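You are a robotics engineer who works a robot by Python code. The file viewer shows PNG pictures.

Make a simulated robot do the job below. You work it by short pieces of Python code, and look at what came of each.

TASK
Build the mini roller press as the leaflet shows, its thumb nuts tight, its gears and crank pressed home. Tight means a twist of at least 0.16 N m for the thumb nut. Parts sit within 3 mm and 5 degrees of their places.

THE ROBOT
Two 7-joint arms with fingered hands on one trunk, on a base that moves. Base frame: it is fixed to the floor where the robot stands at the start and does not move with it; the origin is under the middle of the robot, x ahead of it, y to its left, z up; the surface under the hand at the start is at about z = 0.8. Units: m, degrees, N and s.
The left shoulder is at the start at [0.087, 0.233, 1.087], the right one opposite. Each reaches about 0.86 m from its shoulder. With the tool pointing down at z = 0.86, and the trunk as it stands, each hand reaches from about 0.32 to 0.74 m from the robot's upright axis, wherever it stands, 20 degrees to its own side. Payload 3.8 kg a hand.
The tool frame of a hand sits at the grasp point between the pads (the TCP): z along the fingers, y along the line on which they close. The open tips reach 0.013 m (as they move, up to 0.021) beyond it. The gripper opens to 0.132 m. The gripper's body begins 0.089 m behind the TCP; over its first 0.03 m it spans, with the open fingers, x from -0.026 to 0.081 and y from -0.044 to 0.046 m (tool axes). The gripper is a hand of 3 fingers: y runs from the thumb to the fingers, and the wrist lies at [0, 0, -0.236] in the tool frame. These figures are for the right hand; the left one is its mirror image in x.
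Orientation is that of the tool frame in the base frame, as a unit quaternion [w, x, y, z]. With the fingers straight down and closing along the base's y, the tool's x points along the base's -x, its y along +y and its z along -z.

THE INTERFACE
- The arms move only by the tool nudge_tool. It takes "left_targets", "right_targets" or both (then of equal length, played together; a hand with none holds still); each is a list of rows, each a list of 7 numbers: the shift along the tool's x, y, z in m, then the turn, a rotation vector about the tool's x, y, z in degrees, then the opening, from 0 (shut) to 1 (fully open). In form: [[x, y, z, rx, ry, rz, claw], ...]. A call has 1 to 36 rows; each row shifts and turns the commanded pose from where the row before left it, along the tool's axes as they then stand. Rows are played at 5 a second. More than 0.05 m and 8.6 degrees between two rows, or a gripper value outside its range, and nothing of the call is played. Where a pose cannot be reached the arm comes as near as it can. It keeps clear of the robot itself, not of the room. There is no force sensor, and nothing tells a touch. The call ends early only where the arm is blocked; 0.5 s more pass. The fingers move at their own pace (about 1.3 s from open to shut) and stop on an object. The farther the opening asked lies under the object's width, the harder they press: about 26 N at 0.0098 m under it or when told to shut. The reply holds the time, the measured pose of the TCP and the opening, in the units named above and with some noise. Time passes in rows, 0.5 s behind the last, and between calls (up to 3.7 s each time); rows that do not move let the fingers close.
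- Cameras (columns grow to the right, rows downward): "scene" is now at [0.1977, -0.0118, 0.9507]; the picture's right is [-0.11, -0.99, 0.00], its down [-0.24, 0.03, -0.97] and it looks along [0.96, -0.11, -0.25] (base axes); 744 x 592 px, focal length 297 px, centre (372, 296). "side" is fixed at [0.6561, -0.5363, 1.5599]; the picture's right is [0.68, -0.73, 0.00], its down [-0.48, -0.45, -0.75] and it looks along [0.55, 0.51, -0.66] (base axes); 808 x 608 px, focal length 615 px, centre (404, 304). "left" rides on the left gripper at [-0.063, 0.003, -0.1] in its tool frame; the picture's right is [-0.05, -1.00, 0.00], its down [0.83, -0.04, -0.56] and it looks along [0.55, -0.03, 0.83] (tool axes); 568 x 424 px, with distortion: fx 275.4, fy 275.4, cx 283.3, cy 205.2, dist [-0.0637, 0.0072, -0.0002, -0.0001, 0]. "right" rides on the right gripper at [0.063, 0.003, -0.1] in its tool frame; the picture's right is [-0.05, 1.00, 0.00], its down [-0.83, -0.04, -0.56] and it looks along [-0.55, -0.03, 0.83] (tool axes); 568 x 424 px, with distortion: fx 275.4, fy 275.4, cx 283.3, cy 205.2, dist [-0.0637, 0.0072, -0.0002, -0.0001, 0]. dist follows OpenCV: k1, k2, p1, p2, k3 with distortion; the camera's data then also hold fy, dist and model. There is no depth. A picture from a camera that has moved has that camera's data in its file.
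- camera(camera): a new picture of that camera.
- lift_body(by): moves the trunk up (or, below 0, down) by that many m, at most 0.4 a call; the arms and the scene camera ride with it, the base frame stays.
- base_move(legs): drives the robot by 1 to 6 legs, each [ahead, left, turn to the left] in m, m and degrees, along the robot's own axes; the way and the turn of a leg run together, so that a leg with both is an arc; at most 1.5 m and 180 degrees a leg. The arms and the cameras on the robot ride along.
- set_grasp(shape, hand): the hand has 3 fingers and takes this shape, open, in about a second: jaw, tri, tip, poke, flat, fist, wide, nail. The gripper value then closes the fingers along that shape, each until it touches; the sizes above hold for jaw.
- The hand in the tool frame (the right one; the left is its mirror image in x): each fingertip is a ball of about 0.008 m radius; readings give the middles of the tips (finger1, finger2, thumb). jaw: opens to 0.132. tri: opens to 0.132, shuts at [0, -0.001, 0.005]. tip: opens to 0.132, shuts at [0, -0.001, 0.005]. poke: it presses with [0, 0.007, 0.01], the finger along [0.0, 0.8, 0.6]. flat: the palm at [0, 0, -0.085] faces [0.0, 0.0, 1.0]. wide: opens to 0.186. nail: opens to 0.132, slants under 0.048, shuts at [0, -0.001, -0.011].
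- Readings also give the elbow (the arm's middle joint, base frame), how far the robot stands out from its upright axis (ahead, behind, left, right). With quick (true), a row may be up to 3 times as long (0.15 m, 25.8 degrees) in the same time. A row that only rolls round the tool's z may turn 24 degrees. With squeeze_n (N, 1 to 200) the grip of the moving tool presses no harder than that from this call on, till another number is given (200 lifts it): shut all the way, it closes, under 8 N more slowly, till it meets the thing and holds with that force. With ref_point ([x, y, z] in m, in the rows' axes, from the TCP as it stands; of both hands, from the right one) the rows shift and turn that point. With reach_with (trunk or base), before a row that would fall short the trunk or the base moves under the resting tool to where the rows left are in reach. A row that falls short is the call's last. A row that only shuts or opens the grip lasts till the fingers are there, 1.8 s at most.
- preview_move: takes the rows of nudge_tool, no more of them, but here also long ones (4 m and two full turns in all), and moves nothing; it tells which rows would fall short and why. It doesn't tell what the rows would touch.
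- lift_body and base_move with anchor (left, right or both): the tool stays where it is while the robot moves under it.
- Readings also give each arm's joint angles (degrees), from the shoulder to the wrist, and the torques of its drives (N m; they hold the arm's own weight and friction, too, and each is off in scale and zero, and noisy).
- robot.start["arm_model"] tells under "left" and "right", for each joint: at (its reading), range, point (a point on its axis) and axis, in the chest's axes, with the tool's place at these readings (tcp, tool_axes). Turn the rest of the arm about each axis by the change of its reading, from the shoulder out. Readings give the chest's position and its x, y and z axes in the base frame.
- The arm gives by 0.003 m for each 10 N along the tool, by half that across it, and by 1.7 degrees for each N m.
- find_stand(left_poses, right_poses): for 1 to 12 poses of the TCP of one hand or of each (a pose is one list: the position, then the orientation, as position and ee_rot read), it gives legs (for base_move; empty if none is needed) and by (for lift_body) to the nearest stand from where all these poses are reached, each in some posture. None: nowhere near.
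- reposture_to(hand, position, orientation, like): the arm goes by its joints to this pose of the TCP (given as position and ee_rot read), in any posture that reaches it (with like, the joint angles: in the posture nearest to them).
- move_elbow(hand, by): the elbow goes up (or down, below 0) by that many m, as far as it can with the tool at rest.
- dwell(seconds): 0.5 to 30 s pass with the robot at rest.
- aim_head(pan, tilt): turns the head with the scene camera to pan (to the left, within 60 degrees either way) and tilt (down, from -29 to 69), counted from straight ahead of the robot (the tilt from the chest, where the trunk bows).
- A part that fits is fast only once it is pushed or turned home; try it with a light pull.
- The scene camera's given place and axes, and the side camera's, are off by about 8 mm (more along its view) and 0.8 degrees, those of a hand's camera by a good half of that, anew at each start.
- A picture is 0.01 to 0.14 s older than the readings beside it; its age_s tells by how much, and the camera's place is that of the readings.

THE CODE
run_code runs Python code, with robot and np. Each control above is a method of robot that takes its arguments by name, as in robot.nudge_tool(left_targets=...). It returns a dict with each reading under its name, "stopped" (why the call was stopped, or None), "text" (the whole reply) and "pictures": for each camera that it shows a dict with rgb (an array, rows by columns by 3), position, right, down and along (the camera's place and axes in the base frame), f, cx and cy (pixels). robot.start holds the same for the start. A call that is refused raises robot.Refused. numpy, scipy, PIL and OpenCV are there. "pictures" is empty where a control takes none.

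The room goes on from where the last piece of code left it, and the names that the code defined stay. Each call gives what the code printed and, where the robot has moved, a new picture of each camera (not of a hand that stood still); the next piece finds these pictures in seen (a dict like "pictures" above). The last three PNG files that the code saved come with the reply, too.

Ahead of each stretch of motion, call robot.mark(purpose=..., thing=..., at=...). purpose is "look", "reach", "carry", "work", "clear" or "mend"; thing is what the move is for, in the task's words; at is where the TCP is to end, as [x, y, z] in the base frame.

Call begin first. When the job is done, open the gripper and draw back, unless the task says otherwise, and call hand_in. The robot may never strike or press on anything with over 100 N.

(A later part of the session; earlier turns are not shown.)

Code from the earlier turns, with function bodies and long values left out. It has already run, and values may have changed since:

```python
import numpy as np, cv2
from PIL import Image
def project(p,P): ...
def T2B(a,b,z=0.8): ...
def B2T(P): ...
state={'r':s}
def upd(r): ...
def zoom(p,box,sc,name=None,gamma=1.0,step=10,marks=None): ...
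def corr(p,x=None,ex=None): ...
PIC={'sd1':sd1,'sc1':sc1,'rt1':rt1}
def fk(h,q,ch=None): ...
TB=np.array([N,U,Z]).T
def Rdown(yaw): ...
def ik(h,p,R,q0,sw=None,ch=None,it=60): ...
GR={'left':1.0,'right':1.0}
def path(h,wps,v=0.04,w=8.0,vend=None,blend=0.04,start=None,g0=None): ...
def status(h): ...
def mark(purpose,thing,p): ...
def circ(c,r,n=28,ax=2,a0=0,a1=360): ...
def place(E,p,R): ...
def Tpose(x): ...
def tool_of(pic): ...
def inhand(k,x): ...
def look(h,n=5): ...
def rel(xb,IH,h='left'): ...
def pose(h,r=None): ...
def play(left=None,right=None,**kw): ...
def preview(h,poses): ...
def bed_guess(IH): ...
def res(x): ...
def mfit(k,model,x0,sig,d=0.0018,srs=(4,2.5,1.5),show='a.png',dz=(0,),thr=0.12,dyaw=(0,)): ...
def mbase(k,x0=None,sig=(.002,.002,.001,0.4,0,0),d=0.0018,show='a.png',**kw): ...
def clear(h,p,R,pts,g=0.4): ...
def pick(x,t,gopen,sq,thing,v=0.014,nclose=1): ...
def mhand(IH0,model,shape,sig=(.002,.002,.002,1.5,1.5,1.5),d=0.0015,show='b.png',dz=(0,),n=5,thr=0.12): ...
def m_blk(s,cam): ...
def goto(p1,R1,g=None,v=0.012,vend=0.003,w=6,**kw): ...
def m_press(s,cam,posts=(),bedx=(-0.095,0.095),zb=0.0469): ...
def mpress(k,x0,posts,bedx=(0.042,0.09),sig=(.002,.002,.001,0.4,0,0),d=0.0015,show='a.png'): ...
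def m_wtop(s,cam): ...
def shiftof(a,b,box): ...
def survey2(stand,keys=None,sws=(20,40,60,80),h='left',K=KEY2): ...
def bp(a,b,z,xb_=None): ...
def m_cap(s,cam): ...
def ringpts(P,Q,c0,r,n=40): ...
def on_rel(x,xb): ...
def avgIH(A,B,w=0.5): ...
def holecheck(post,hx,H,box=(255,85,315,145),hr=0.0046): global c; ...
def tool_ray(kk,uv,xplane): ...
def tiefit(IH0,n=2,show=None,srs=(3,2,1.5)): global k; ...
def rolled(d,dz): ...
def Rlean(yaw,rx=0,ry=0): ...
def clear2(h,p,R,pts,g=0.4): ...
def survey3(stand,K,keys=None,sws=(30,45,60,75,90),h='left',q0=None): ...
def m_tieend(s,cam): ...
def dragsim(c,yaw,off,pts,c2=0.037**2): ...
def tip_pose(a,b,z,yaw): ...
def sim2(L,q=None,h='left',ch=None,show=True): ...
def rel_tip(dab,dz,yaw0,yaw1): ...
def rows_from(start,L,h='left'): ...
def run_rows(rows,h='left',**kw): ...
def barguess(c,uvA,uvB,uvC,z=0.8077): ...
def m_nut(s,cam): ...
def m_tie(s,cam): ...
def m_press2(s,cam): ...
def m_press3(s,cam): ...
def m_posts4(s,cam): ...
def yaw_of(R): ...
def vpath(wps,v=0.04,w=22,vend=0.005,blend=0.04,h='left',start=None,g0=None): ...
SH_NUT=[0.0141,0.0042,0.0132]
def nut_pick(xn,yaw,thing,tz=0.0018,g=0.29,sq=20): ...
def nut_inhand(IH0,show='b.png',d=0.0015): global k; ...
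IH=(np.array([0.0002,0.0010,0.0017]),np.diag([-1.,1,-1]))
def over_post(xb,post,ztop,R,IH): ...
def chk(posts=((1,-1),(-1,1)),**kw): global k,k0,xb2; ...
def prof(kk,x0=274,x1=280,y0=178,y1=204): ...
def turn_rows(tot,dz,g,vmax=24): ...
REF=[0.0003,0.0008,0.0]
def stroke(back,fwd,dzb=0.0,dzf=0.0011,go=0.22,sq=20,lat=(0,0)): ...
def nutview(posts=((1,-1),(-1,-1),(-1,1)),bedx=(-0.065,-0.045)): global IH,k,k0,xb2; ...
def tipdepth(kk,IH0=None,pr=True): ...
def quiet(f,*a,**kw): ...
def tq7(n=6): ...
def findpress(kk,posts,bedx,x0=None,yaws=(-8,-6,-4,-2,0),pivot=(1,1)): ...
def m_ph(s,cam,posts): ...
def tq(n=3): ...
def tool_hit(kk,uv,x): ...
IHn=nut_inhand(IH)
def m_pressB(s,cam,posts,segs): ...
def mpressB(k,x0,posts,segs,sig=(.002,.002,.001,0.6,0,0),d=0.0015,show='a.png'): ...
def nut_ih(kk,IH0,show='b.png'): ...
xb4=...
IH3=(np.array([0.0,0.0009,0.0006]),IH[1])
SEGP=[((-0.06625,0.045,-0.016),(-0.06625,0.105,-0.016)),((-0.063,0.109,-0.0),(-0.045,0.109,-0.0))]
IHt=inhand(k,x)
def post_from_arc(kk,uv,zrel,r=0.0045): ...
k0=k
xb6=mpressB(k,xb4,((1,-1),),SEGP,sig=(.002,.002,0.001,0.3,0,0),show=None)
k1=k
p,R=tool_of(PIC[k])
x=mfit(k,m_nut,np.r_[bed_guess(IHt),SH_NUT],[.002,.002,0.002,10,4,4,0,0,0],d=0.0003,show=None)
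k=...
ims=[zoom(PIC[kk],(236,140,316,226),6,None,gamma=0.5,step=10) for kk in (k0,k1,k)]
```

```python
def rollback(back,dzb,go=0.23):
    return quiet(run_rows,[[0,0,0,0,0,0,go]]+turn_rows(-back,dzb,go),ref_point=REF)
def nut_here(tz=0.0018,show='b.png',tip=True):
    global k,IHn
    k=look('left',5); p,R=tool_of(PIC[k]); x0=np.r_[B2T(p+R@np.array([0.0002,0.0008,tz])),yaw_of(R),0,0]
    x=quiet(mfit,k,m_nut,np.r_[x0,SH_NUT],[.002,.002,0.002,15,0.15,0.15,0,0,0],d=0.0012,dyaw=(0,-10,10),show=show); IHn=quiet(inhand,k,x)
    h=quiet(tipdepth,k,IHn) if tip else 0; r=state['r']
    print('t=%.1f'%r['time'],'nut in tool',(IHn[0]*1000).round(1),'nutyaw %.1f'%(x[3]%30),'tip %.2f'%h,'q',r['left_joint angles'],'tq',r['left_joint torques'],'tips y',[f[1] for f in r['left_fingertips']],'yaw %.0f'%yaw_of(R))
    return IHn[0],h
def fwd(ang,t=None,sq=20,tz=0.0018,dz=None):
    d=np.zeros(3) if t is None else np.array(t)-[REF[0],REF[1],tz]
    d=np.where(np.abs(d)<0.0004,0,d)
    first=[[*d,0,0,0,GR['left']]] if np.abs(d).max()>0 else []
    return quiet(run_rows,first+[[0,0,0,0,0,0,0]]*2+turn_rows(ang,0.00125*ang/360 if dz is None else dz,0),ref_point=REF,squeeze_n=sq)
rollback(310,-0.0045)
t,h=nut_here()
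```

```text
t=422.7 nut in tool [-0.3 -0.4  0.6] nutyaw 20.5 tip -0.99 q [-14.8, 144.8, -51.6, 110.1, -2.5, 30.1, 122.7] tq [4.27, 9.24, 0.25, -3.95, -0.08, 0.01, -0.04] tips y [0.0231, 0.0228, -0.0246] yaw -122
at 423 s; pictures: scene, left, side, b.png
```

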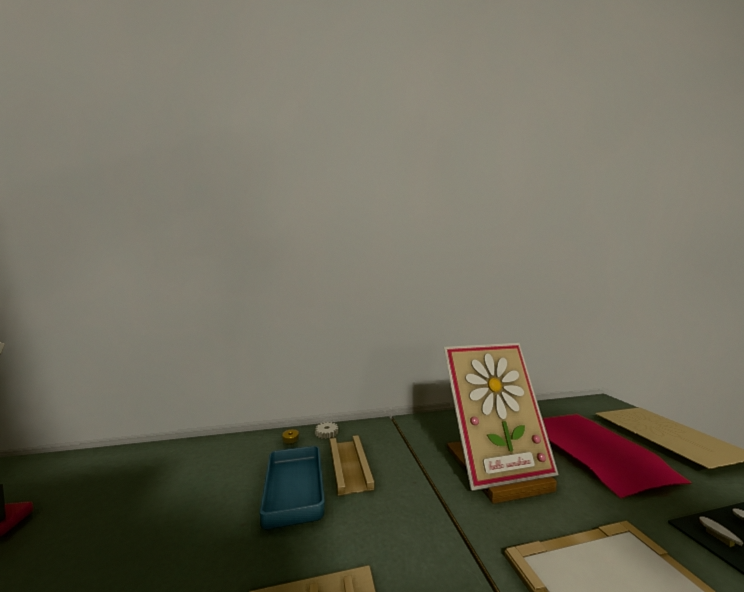

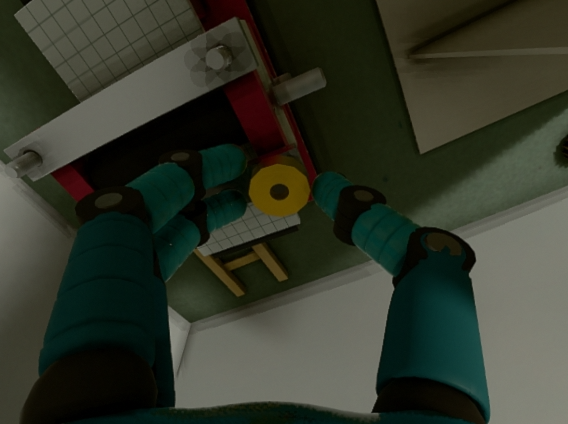

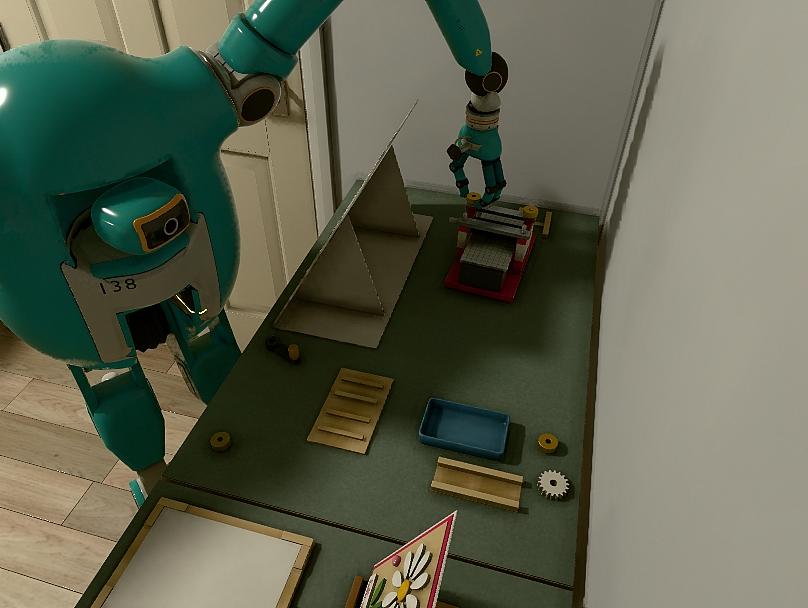

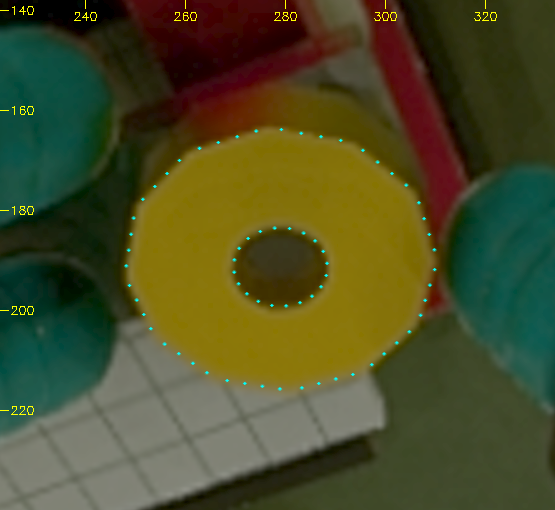

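```python
GO=0.25
fwd(332,t); nut_here(show=None)
rollback(345,0,GO); t,h=nut_here(show=None)
fwd(345,t); t,h=nut_here()
```

```text
t=427.3 nut in tool [0.3 1.3 1.4] nutyaw 19.1 tip -2.12 q [49.9, 131.5, -86.0, 112.1, -63.4, 48.6, -164.2] tq [1.26, 9.91, 5.24, -3.79, -0.06, -0.22, 0.02] tips y [0.0144, 0.0163, -0.0173] yaw -94
t=432.0 nut in tool [0.7 0.6 2.3] nutyaw 18.8 tip -1.94 q [-15.4, 145.0, -51.3, 110.4, -2.2, 29.5, 135.7] tq [3.78, 9.37, 0.44, -3.9, -0.08, -0.12, -0.02] tips y [0.0244, 0.0242, -0.0248] yaw -108
t=436.6 nut in tool [1.1 1.3 0.8] nutyaw 1.8 tip -1.05 q [50.8, 131.6, -86.8, 112.4, -64.0, 48.2, -164.3] tq [1.64, 11.02, 4.54, -4.17, -0.42, -0.01, -0.03] tips y [0.0152, 0.0182, -0.0185] yaw -94
at 437 s; pictures: scene, left, side, b.png
```

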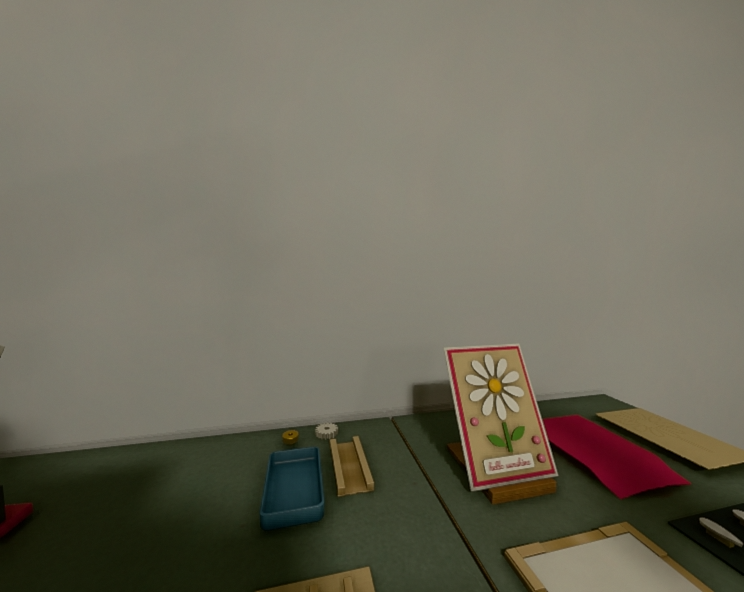

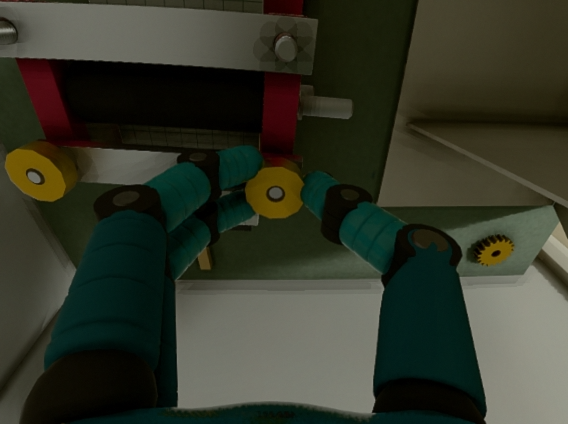

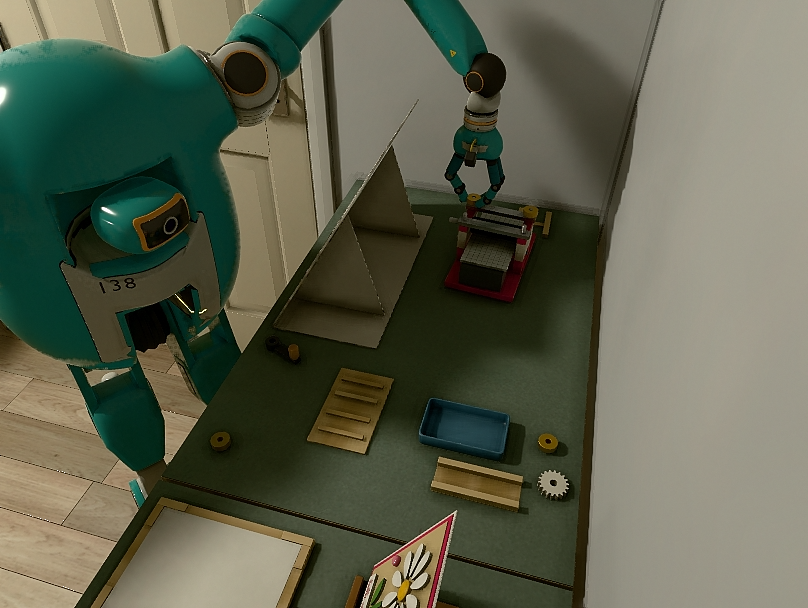

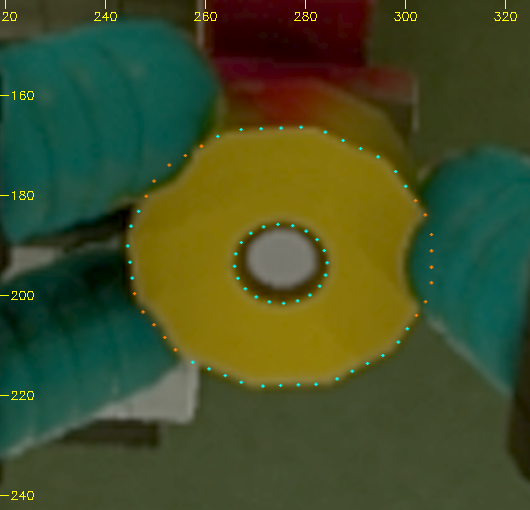

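```python
rollback(345,-0.0005,GO); t,h=nut_here(show=None)
fwd(345,t); t,h=nut_here(show=None)
need=(0.78-h)/1.25*360; print('remaining deg',need)
back=float(np.clip(need+130,150,340))
rollback(back,0,GO); t,h=nut_here()
```

```text
t=441.2 nut in tool [0.8 0.6 1.7] nutyaw 2.7 tip -0.96 q [-15.5, 144.1, -50.7, 110.1, -4.1, 29.5, 137.1] tq [4.4, 9.91, -0.07, -3.67, 0.1, 0.0, 0.05] tips y [0.0242, 0.0241, -0.0263] yaw -109
t=446.5 nut in tool [-0.7  1.1  0.2] nutyaw 22.6 tip 0.00 q [51.7, 131.5, -87.6, 112.2, -64.2, 48.4, -164.1] tq [1.44, 9.77, 5.74, -3.67, -0.07, -0.14, 0.04] tips y [0.0165, 0.0152, -0.0183] yaw -94
remaining deg 224.60602072010906
t=451.8 nut in tool [-0.5  0.5  0.4] nutyaw 22.7 tip 0.28 q [-13.4, 143.1, -51.4, 110.2, -7.5, 29.4, 134.7] tq [3.82, 9.59, 0.52, -4.24, -0.03, -0.12, 0.01] tips y [0.0258, 0.024, -0.0256] yaw -114
at 452 s; pictures: scene, left, side, b.png
```

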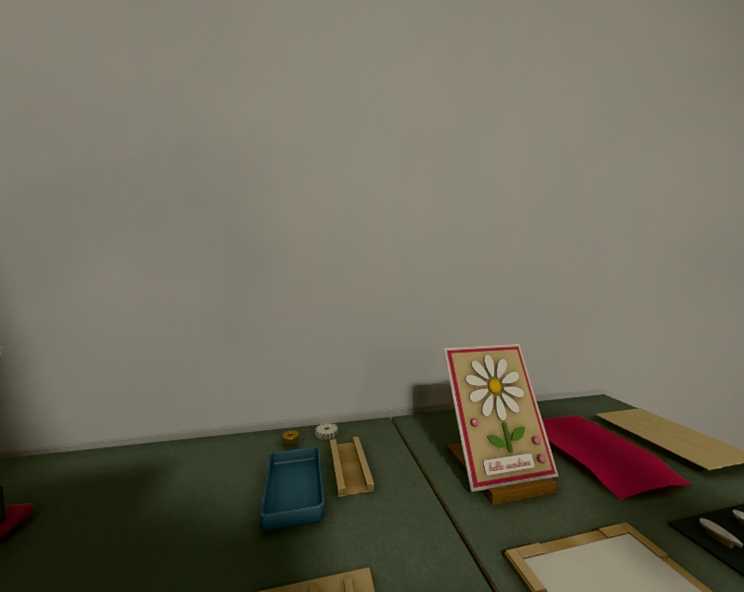

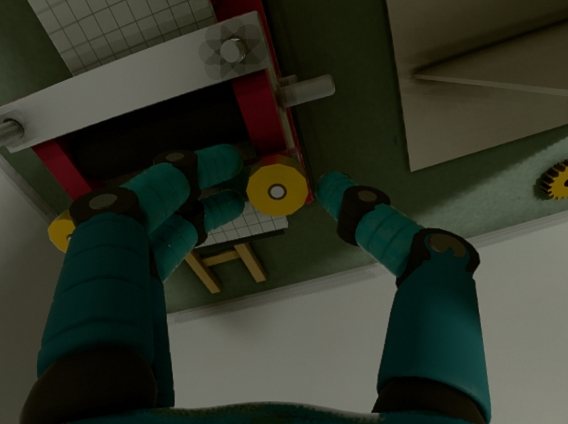

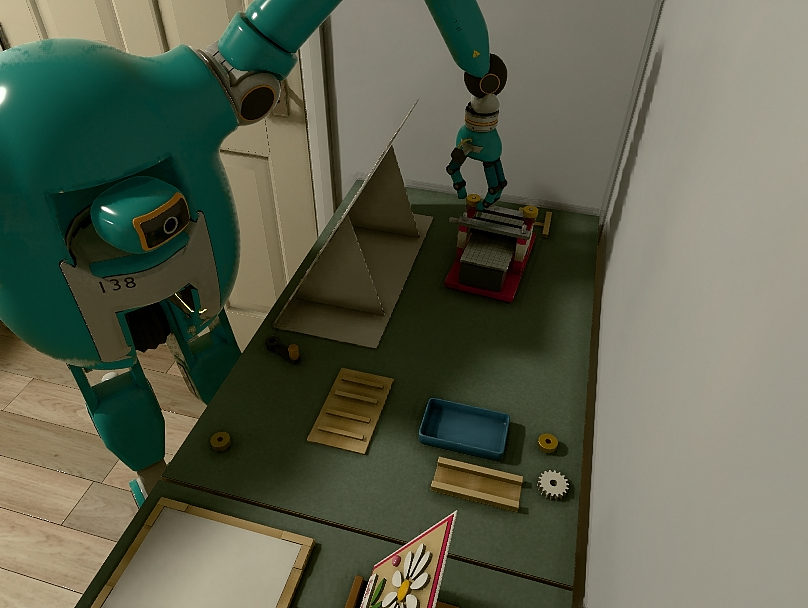

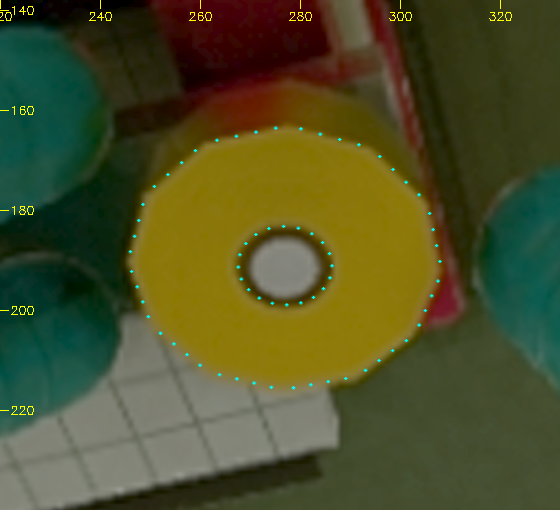

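```python
def tighten(first,t,maxang=330,step=10,goal=-0.35):
    fwd(first,t,sq=30); tot=first; log=[]; r=state['r']
    while tot<maxang and r['left_joint angles'][6]>-164:
        tq_=r['left_joint torques'][6]; f=r['left_fingertips']
        log.append((tot,tq_))
        if tq_<=goal: break
        if abs(f[0][1]-f[1][1])>0.007: print('fingers uneven'); break
        s=step if tq_>-0.11 else 6 if tq_>-0.2 else 3.5
        r=upd(robot.nudge_tool(left_targets=[[0,0,0.00125*s/360,0,0,s,0]],ref_point=REF)); tot+=s
        if sum(l[1]<-0.16 for l in log)>7: print('long at load'); break
    print(log); print(r['left_fingertips']); return tot
tot=tighten(72,t)
t,h=nut_here()
```

```text
[(72, -0.05), (82, -0.07), (92, -0.08), (102, -0.07), (112, -0.06), (122, -0.03), (132, -0.06), (142, -0.05), (152, -0.05), (162, -0.05), (172, 0.02), (182, 0.01), (192, -0.06), (202, -0.08), (212, -0.08), (222, -0.23), (225.5, -0.25), (229.0, -0.23), (232.5, -0.32), (236.0, -0.34), (239.5, -0.34), (243.0, -0.31), (246.5, -0.45)]
[[-0.0117, 0.011, 0.0029], [0.0121, 0.017, 0.0039], [0.0, -0.0174, 0.0032]]
t=466.5 nut in tool [4.5 0.9 3.8] nutyaw 9.6 tip 1.18 q [39.5, 131.5, -78.9, 111.7, -59.1, 44.5, -72.5] tq [1.02, 11.31, 3.03, -1.77, -0.24, 1.52, -0.45] tips y [0.011, 0.017, -0.0174] yaw 0
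at 466 s; pictures: scene, left, side, b.png
```

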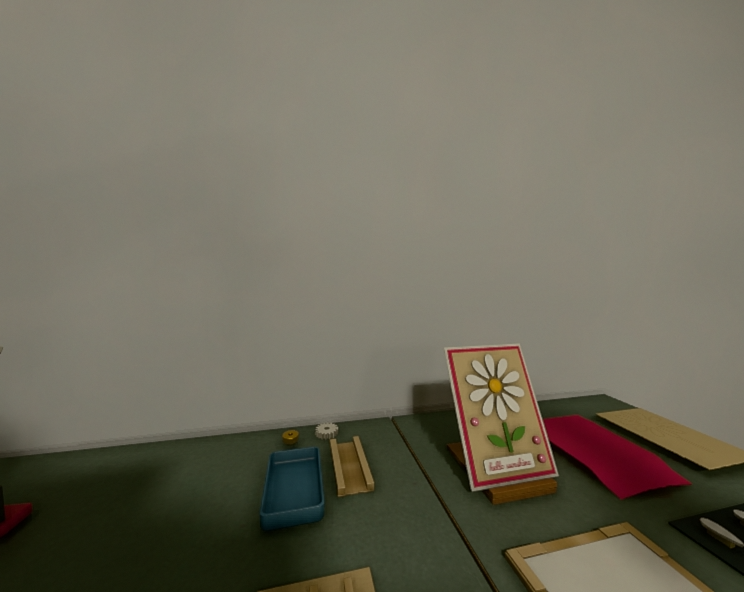

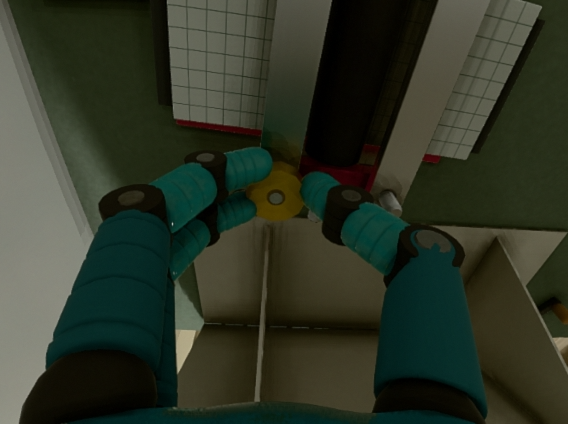

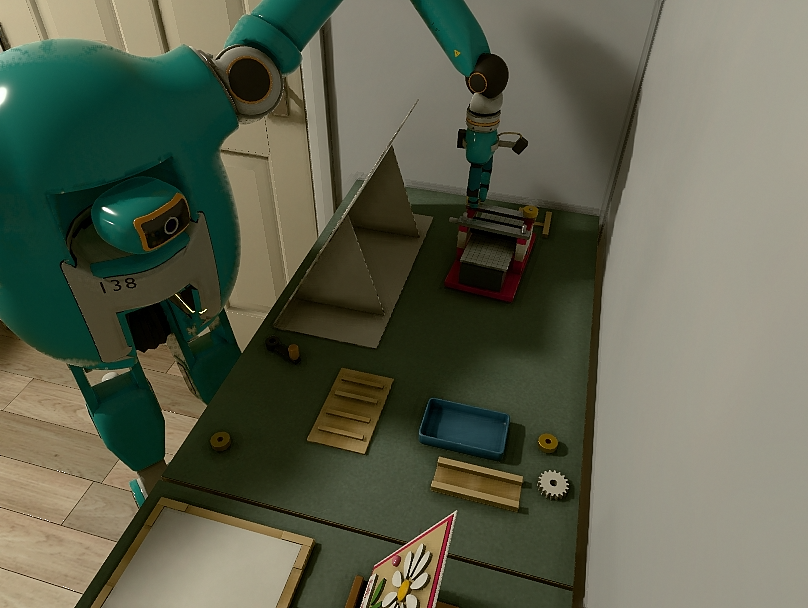

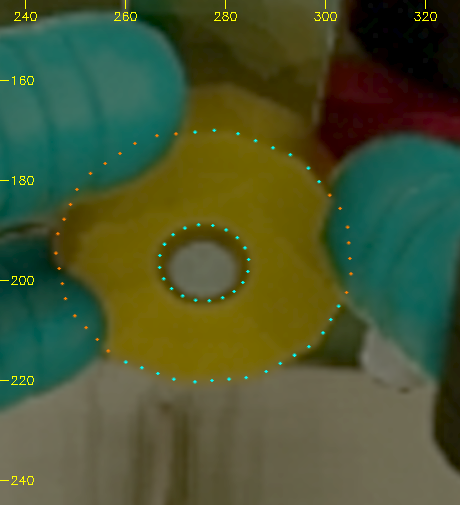

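```python
p,R=pose('left'); y0=yaw_of(R)
for yw in (150,165,180,195):
    p1=T2B(0.522,0.194,0.880)
    L=vpath([(p+[0,0,0.045],0,0.29),(T2B(0.40,0.45,0.975),(yw-y0)*0.45,0.29),(p1,yw-y0,0.29)],v=0.035,w=18,vend=0.006,g0=0.29)
    q=sim2(L); sim2(path('left',[(T2B(0.530,0.194,0.8155),L[-1][1],0.29)],v=0.013,start=L[-1][:2]),q)
    print(clear('left',T2B(0.530,0.194,0.8155),L[-1][1],fk('left',q)[2],0.29))
preview('left',L)
```

```text
18 rows q [  71.   46.  -45.   49. -112.   92.  108.] sw -21 maxdq 18 {'leaf': (0.032, 'upper', 15), 'back': (0.02, 'brk', 17), 'far': (0.12, 'elbow', 0)}
7 rows q [  70.   39.  -46.   36. -114.   84.  102.] sw -20 maxdq 2 {'leaf': (0.016, 'upper', 6), 'back': (0.012, 'brk', 6), 'far': (0.371, 'upper', 0)}
{'leaf': (np.float64(0.016), 'upper'), 'back': (np.float64(0.013), 'hand'), 'far': (np.float64(0.356), 'upper')}
18 rows q [  71.   45.  -44.   49. -113.   93.  123.] sw -21 maxdq 19 {'leaf': (0.031, 'upper', 15), 'back': (0.017, 'brk', 17), 'far': (0.12, 'elbow', 0)}
7 rows q [  70.   39.  -46.   36. -114.   84.  117.] sw -21 maxdq 2 {'leaf': (0.016, 'upper', 6), 'back': (0.009, 'brk', 5), 'far': (0.371, 'upper', 0)}
{'leaf': (np.float64(0.015), 'upper'), 'back': (np.float64(0.013), 'hand'), 'far': (np.float64(0.356), 'upper')}
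18 rows q [  71.   45.  -43.   49. -113.   93.  138.] sw -22 maxdq 20 {'leaf': (0.03, 'upper', 15), 'back': (0.016, 'brk', 17), 'far': (0.12, 'elbow', 0)}
7 rows q [  70.   39.  -45.   36. -115.   85.  132.] sw -22 maxdq 2 {'leaf': (0.015, 'upper', 6), 'back': (0.008, 'brk', 5), 'far': (0.371, 'upper', 0)}
{'leaf': (np.float64(0.014), 'upper'), 'back': (np.float64(0.013), 'hand'), 'far': (np.float64(0.356), 'upper')}
18 rows q [  71.   45.  -42.   49. -114.   93.  153.] sw -23 maxdq 22 {'leaf': (0.029, 'upper', 15), 'back': (0.017, 'brk', 17), 'far': (0.12, 'elbow', 0)}
7 rows q [  70.   39.  -44.   37. -116.   85.  147.] sw -23 maxdq 2 {'leaf': (0.014, 'upper', 6), 'back': (0.009, 'brk', 5), 'far': (0.371, 'upper', 0)}
{'leaf': (np.float64(0.013), 'upper'), 'back': (np.float64(0.013), 'hand'), 'far': (np.float64(0.356), 'upper')}
preview: every row is in reach
at 466 s; pictures: scene, side
```

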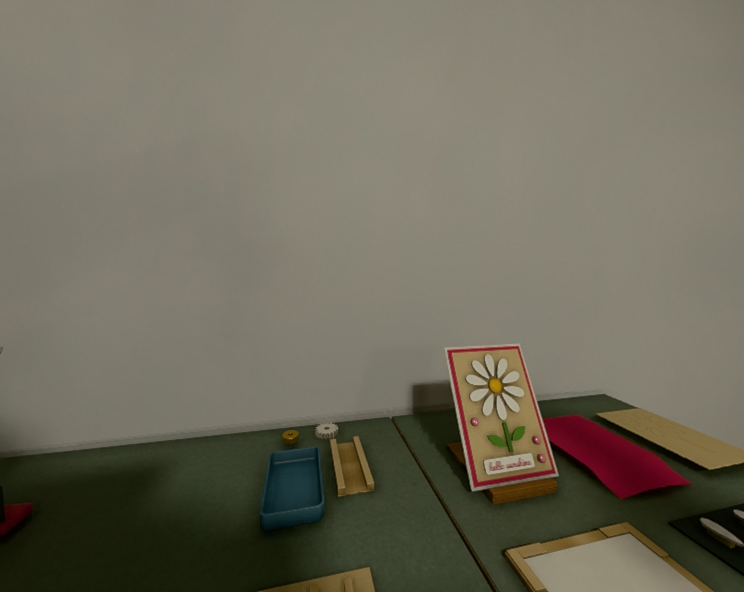

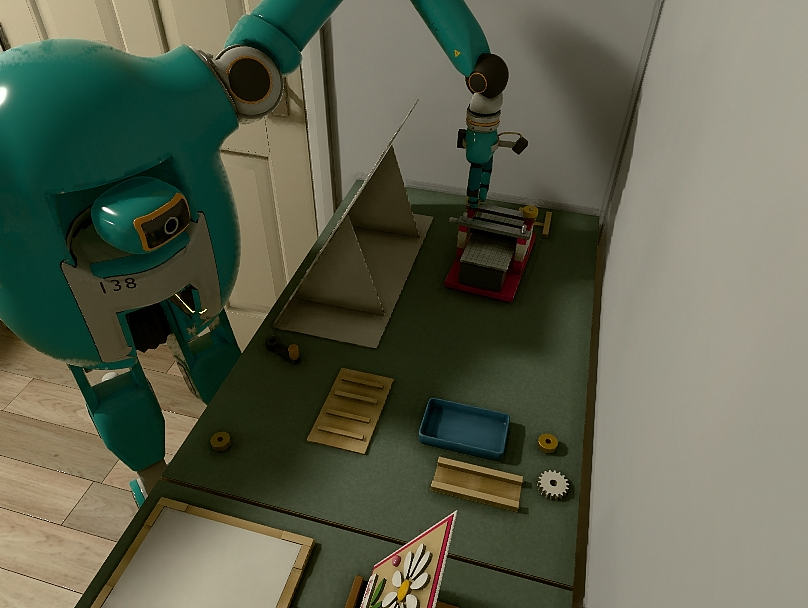

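```python
R1=Rdown(168)
for z in (0.93,0.88,0.8155):
  for sw in (-20,0,15,30,45):
    q1,e,pts=ik('left',T2B(0.530,0.194,z),R1,np.array([70,39,-46,36,-114,84,117.]),sw,None)
    print(z,sw,q1.round(0),round(e,4),clear2('left',T2B(0.530,0.194,z),R1,pts)['leaf'],B2T(pts[3]).round(3))
print([ (j['range']) for j in robot.start['arm_model']['left']['joints']] if 'joints' in robot.start['arm_model']['left'] else robot.start['arm_model']['left'])
```

```text
0.93 -20 [  77.   47.  -46.   47. -109.   96.  125.] 0.0 (np.float64(0.052), 'upper') [0.307 0.393 1.144]
0.93 0 [ 84.  51. -69.  47. -91.  88. 127.] 0.0 (np.float64(0.074), 'upper') [0.311 0.398 1.178]
0.93 15 [ 90.  53. -86.  47. -77.  81. 126.] 0.0 (np.float64(0.092), 'upper') [0.311 0.394 1.204]
0.93 30 [  97.   52. -104.   47.  -63.   75.  124.] 0.0 (np.float64(0.108), 'upper') [0.308 0.384 1.229]
0.93 45 [ 103.   50. -121.   47.  -49.   70.  120.] 0.0001 (np.float64(0.12), 'upper') [0.302 0.369 1.25 ]
0.88 -20 [  73.   45.  -46.   44. -111.   91.  124.] 0.0 (np.float64(0.037), 'upper') [0.302 0.388 1.12 ]
0.88 0 [ 80.  49. -68.  45. -93.  83. 125.] 0.0 (np.float64(0.057), 'upper') [0.308 0.392 1.152]
0.88 15 [ 86.  50. -85.  45. -79.  77. 125.] 0.0 (np.float64(0.073), 'upper') [0.31  0.388 1.176]
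0.88 30 [  92.   50. -103.   45.  -65.   72.  123.] 0.0 (np.float64(0.088), 'upper') [0.309 0.378 1.198]
0.88 45 [  98.   47. -120.   44.  -50.   67.  120.] 0.0 (np.float64(0.1), 'upper') [0.305 0.363 1.217]
0.8155 -20 [  70.   39.  -47.   36. -113.   84.  120.] 0.0 (np.float64(0.017), 'upper') [0.292 0.37  1.094]
0.8155 0 [ 76.  43. -68.  36. -94.  78. 121.] 0.0 (np.float64(0.035), 'upper') [0.299 0.372 1.117]
0.8155 15 [ 80.  44. -84.  36. -80.  73. 121.] 0.0 (np.float64(0.047), 'upper') [0.302 0.368 1.135]
0.8155 30 [  85.   44. -101.   36.  -65.   68.  120.] 0.0 (np.float64(0.058), 'upper') [0.302 0.36  1.152]
0.8155 45 [  90.   42. -117.   36.  -50.   64.  117.] 0.0 (np.float64(0.067), 'upper') [0.301 0.349 1.166]
{'at': [131.02, 66.66, -55.69, 104.2, -59.3, 115.16, -12.26], 'range': [[-66.0, 170.0], [-23.0, 147.0], [-147.0, 147.0], [2.0, 144.0], [-164.0, 164.0], [-115.0, 115.0], [-172.0, 172.0]], 'point': [[0.02, 0.1739, 0.0], [0.0354, 0.2329, 0.0323], [0.0828, 0.291, 0.0934], [0.1965, 0.4039, 0.255], [0.2095, 0.3314, 0.3222], [0.2055, 0.1525, 0.4167], [0.2303, 0.1524, 0.3676]], 'axis': [[0.0, -0.9553, -0.2955], [-0.6563, -0.223, 0.7208], [-0.4903, -0.6001, -0.632], [0.8654, -0.2488, -0.4351], [0.0196, 0.8842, -0.4667], [0.8724, 0.2129, 0.44], [-0.4503, 0.0004, 0.8929]], 'slides': [False, False, False, False, False, False, False], 'tcp': [0.312, 0.1524, 0.2057], 'tool_axes': [[-0.8929, -0.0006, -0.4503], [-0.0003, 1.0, -0.0006], [0.4503, -0.0004, -0.8929]]}
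at 466 s; pictures: none, as the robot has not moved
```

```python
p,R=pose('left'); mark('clear','thumb nut',p+[0,0,0.045])
upd(robot.nudge_tool(left_targets=[[0,0,0,0,0,0,0.29]])); GR['left']=0.29
p,R=pose('left'); y0=yaw_of(R); yw=168
p1=T2B(0.520,0.194,0.895)
L=vpath([(p+[0,0,0.05],0,0.29),(T2B(0.40,0.45,0.98),(yw-y0)*0.45,0.29),(p1,yw-y0,0.29)],v=0.035,w=18,vend=0.006)
sim2(L); mark('reach','thumb nut',p1)
play(left=L,quick=True)
k=look('left',5)
xn=mfit(k,m_nut,np.r_[0.530,0.194,0.8137,0,0,0,SH_NUT],[.003,.003,0.001,15,0.1,0.1,0,0,0],d=0.003,dyaw=(0,-10,10),show='b.png')
R1=Rdown(168); sim2(path('left',[(T2B(*xn[:3])+[0,0,0.0018],R1,0.29)],v=0.013))
```

```text
18 rows q [  72.   46.  -43.   49. -113.   95.  126.] sw -22 maxdq 19 {'leaf': (0.034, 'upper', 14), 'back': (0.018, 'brk', 17), 'far': (0.119, 'elbow', 0)}
["left joints allow a turn about the tool's z of: [300.0, -50.0]"]
left t=471.9 TCP [0.5188 0.1943 0.8947] yaw 167.9 tilt 0.4 w 0.0388 q [73.3, 46.6, -47.7, 48.9, -108.6, 93.1, 126.9] sw -18 {'leaf': (0.025, 'upper'), 'back': (0.021, 'fore'), 'far': (0.355, 'upper')}
   tips [[-0.0127, 0.0269, 0.0044], [0.0122, 0.0273, 0.0048], [-0.0003, -0.0278, 0.0041]] tq [15.43, 7.28, 4.95, 1.45, -0.05, -0.12, 0.06]
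   err mm [-1.2  0.3 -0.3] deg [-0.19 -0.24  0.09]
fit [0.5302, 0.1917, 0.8137, 0.9965, -0.0238, 0.0068, 0.0141, 0.0042, 0.0132] 
  sd [0.0002, 0.0001, 0.0005, 1.3647, 0.1006, 0.0998, 0.0, 0.0, 0.0] n 68 / 68 med|e| 0.15
8 rows q [  72.   39.  -49.   34. -111.   83.  119.] sw -18 maxdq 2 {'leaf': (0.02, 'upper', 7), 'back': (0.008, 'brk', 6), 'far': (0.37, 'upper', 0)}
at 472 s; pictures: scene, left, side, b.png
```

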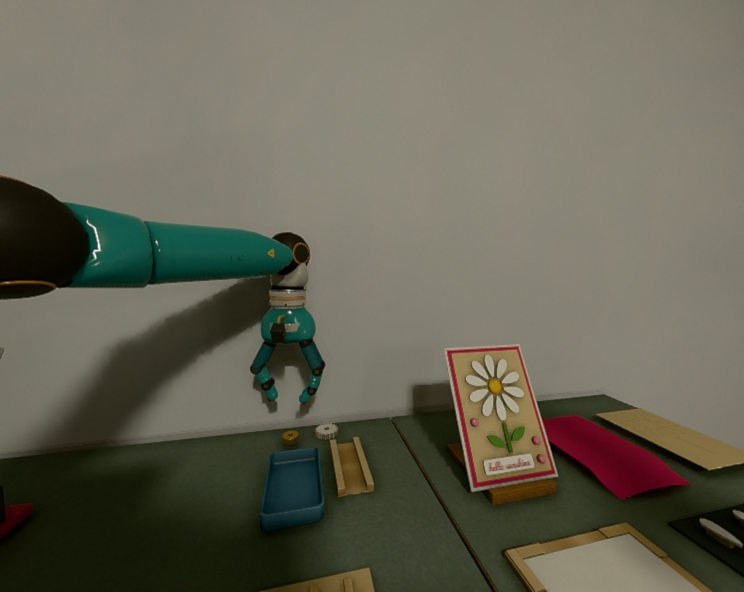

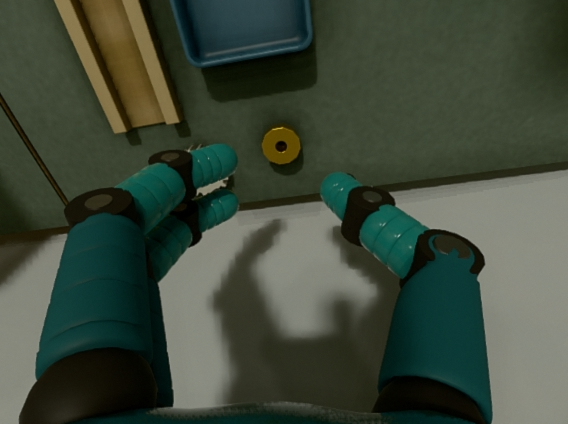

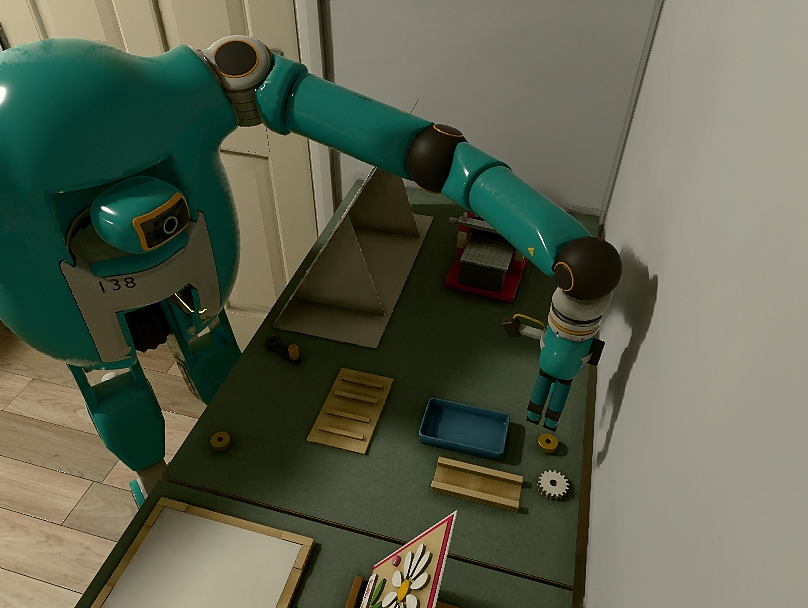

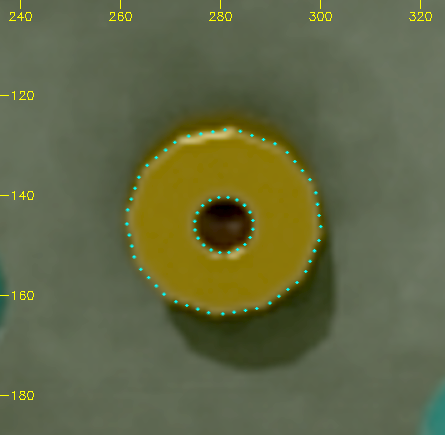

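```python
Pn=T2B(*xn[:3]); dlt=Pn-pose('left')[0]
r=upd(robot.move_elbow(hand='left',by=0.05)); status('left')
k=look('left',5)
xn=mfit(k,m_nut,xn,[.002,.002,0.0007,15,0.1,0.1,0,0,0],d=0.0015,show=None); xn[2]=0.8139
sim2(path('left',[(T2B(*xn[:3])+[0,0,0.0018],R1,0.29)],v=0.013))
nut_pick(xn,168,'thumb nut')
w=state['r']['left_width']; assert 0.012<w<0.03
XB=np.array([0.3807,0.6117,0.8162,-5.0,0,0])
post=(1,-1); p,R=pose('left'); R2=Rdown(200)
p2=over_post(XB,post,0.1044+0.0138+0.036,R2,IH)
L=path('left',[(p+TB@[-0.006,0,0.06],R,0),(T2B(0.47,0.42,0.975),Rdown(190),0),(p2,R2,0)],v=0.035,w=8,vend=0.005)
q=sim2(L); print(min(B2T(l[0])[2] for l in L if B2T(l[0])[1]>0.44))
mark('carry','thumb nut',p2)
play(left=L)
k=look('left',5); IH3=nut_ih(k,IH)
zoom(PIC[k],(0,0,568,424),2,'c.png',gamma=0.7,step=20)
```

```text
left t=473.3 TCP [0.5196 0.1939 0.896 ] yaw 167.9 tilt 0.3 w 0.0388 q [83.8, 51.9, -77.4, 49.8, -85.2, 81.5, 128.4] sw 8 {'leaf': (0.058, 'upper'), 'back': (0.021, 'fore'), 'far': (0.356, 'upper')}
   tips [[-0.0127, 0.0269, 0.0044], [0.0122, 0.0273, 0.0048], [-0.0003, -0.0278, 0.0041]] tq [15.17, 5.22, 5.03, -1.25, 0.09, -0.07, -0.04]
fit [0.5303, 0.1931, 0.8141, 0.7091, -0.0497, 0.0138, 0.0141, 0.0042, 0.0132] 
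  sd [0.0002, 0.0001, 0.0005, 1.3825, 0.1006, 0.0998, 0.0, 0.0, 0.0] n 68 / 68 med|e| 0.15
8 rows q [ 78.  43. -78.  34. -86.  75. 121.] sw 9 maxdq 2 {'leaf': (0.042, 'upper', 7), 'back': (0.007, 'brk', 7), 'far': (0.371, 'upper', 0)}
["left joints allow a turn about the tool's z of: [290.0, -50.0]"]
left t=475.5 TCP [0.5274 0.1936 0.8157] yaw 168.3 tilt 0.1 w 0.0388 q [78.2, 43.6, -77.9, 36.8, -86.1, 74.6, 122.3] sw 9 {'leaf': (0.026, 'upper'), 'back': (0.014, 'fore'), 'far': (0.356, 'upper')}
   tips [[-0.0127, 0.0269, 0.0044], [0.0122, 0.0273, 0.0048], [-0.0003, -0.0278, 0.0041]] tq [16.47, 6.76, 3.98, -0.86, -0.02, -0.13, 0.05]
   err mm [-2.9  0.5  0. ] deg [ 0.07  0.09 -0.33]
left t=477.0 TCP [0.5275 0.1936 0.8159] yaw 168.3 tilt 0.1 w 0.0196 q [78.2, 43.7, -77.9, 36.9, -86.1, 74.6, 122.3] sw 9 {'leaf': (0.026, 'upper'), 'back': (0.014, 'fore'), 'far': (0.356, 'upper')}
   tips [[-0.0115, 0.0159, 0.0047], [0.0119, 0.0179, 0.0047], [-0.0005, -0.017, 0.0033]] tq [16.26, 6.13, 4.16, -1.24, 0.04, -0.07, 0.01]
16 rows q [ 68. 115. -80.  94. -69.  71. 138.] sw 28 maxdq 9 {'leaf': (0.05, 'upper', 0), 'back': (0.012, 'brk', 0), 'far': (0.115, 'elbow', 15)}
0.9721000000000001
["left joints allow a turn about the tool's z of: [310.0, -30.0]"]
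left t=480.6 TCP [0.4353 0.5809 0.9708] yaw -160.5 tilt 0.1 w 0.0197 q [64.7, 115.3, -77.5, 93.3, -68.6, 71.0, 136.7] sw 28 {'leaf': (0.146, 'upper'), 'back': (0.107, 'hand'), 'far': (0.093, 'elbow')}
   tips [[-0.0115, 0.0159, 0.0047], [0.0123, 0.0168, 0.0052], [-0.0005, -0.017, 0.0033]] tq [4.7, 8.37, 6.41, -2.5, -0.03, -0.05, 0.04]
   err mm [ 1.8  2.1 -1.3] deg [0.04 0.11 0.48]
fit [0.4374, 0.5791, 0.9696, -174.0303, -0.093, -0.8016, 0.0141, 0.0042, 0.0132] 
  sd [0.0002, 0.0001, 0.0004, 1.4844, 0.3619, 0.5034, 0.0, 0.0, 0.0] n 43 / 68 med|e| 0.09
in hand t [1.1 1.7 1.6] rot [ 0.71 -0.07 13.67]
at 481 s; pictures: scene, left, side, b.png, c.png
```

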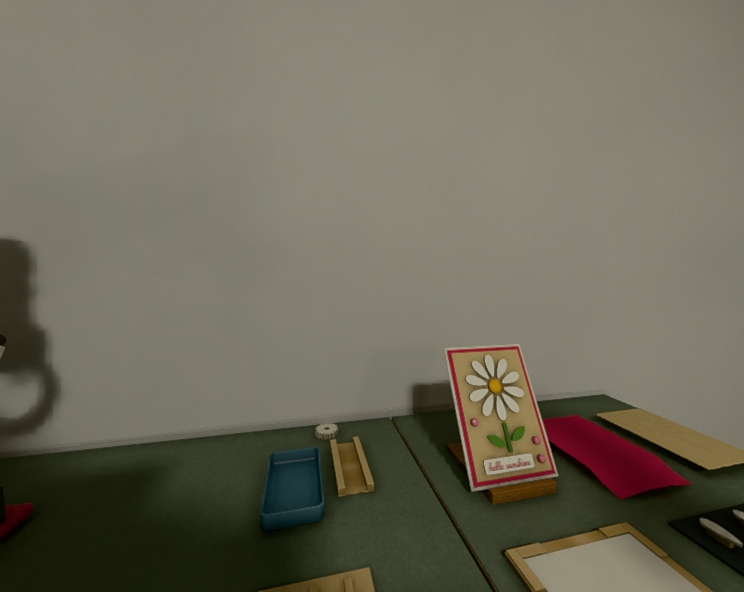

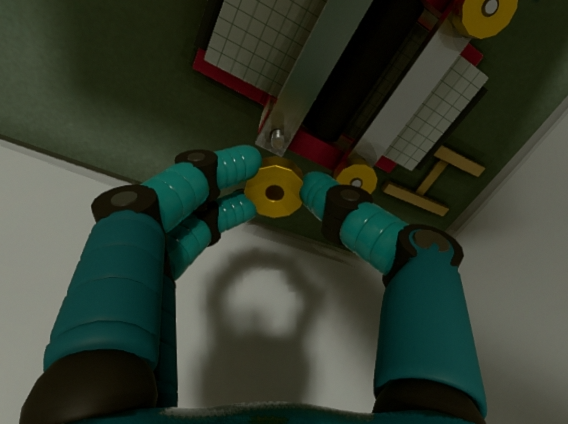

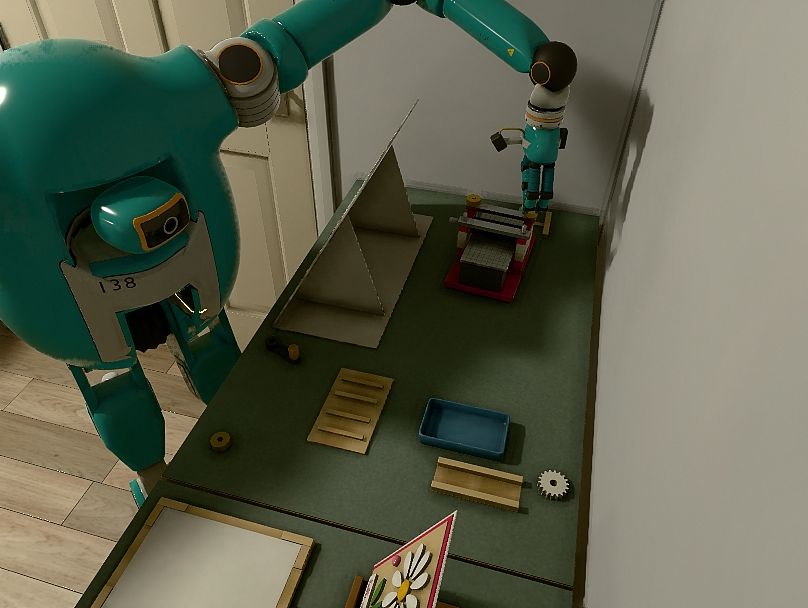

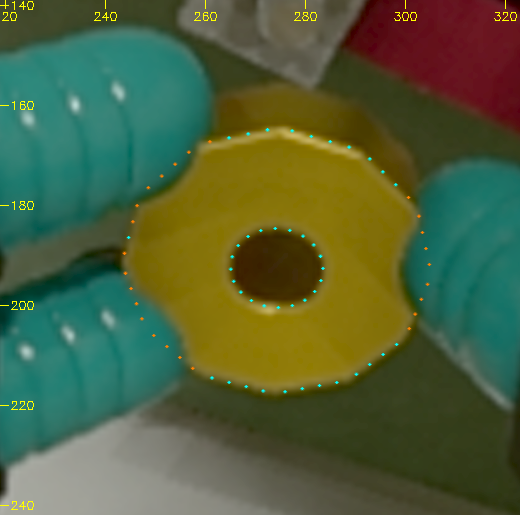

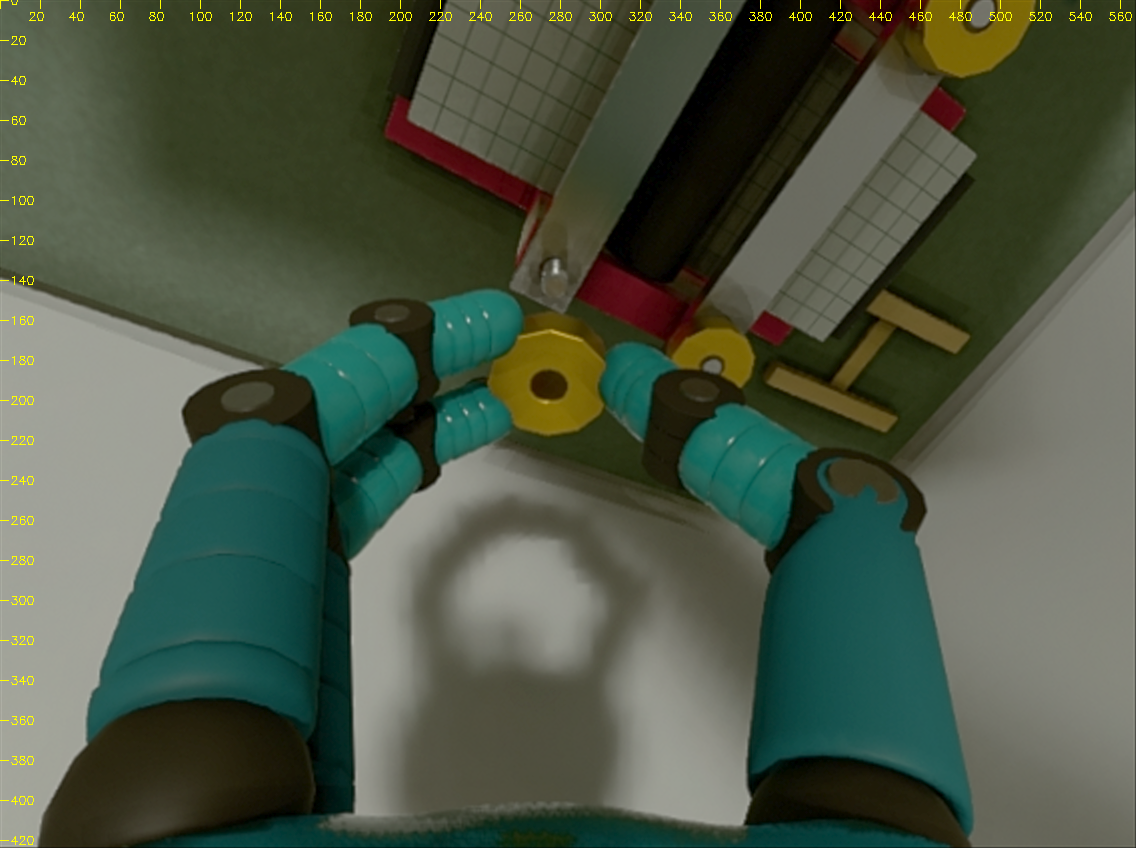

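```python
def m_tips(s,cam,tips,arcs,nuts=()):
    E=[]
    for (sa,sb),rng in tips:
        c=np.array([sa*0.056,sb*0.029,0.1044]); az=np.degrees(np.arctan2(cam[1]-c[1],cam[0]-c[0]))
        E.append(circ(c,0.0029,20) if rng>=180 else circ(c,0.0029,16,2,az-rng,az+rng))
    for sa,sb in arcs:
        c=np.array([sa*0.056,sb*0.029,0.0887]); az=np.degrees(np.arctan2(cam[1]-c[1],cam[0]-c[0]))
        E.append(circ(c,0.0047,16,2,az-70,az+70))
    return np.vstack(E)
def mtips(kk,x0,tips,arcs,sig=(.003,.003,.001,0.7,0,0),d=0.002,show='a.png'):
    return mfit(kk,lambda s,c:m_tips(s,c,tips,arcs),list(x0[:6])+[0],list(sig)+[0],d=d,show=show,thr=0.07)
xb3=mtips(k,XB,[((1,-1),180),((1,1),100),((-1,1),180)],[]); rel(xb3,IH3)
def viewpost(kk,xb,post,name='c.png'):
    c=corr(PIC[kk]); P,Q=Tpose(xb)
    mk=project(c,place(m_tips([0],Q.T@(c['position']-P),[(post,180)],[post]),P,Q)[:,:3]); u=mk.mean(0)
    box=(u[0]-18,u[1]-18,u[0]+18,u[1]+18)
    Image.fromarray(np.hstack([zoom(PIC[kk],box,18,None,gamma=0.7,step=4,marks=m_) for m_ in (mk,None)])).save(name)
viewpost(k,xb3,post)
```

```text
fit [0.38, 0.6119, 0.8158, -5.1027, 0.0, 0.0, 0.0] 
  sd [0.0001, 0.0001, 0.0002, 0.0655, 0.0, 0.0, 0.0] n 47 / 56 med|e| 0.21
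part on base mm [ 60.13 -27.57 153.75] yaw,pitch,roll [-155.25    0.09   -0.09]
at 481 s; pictures: a.png, c.png
```

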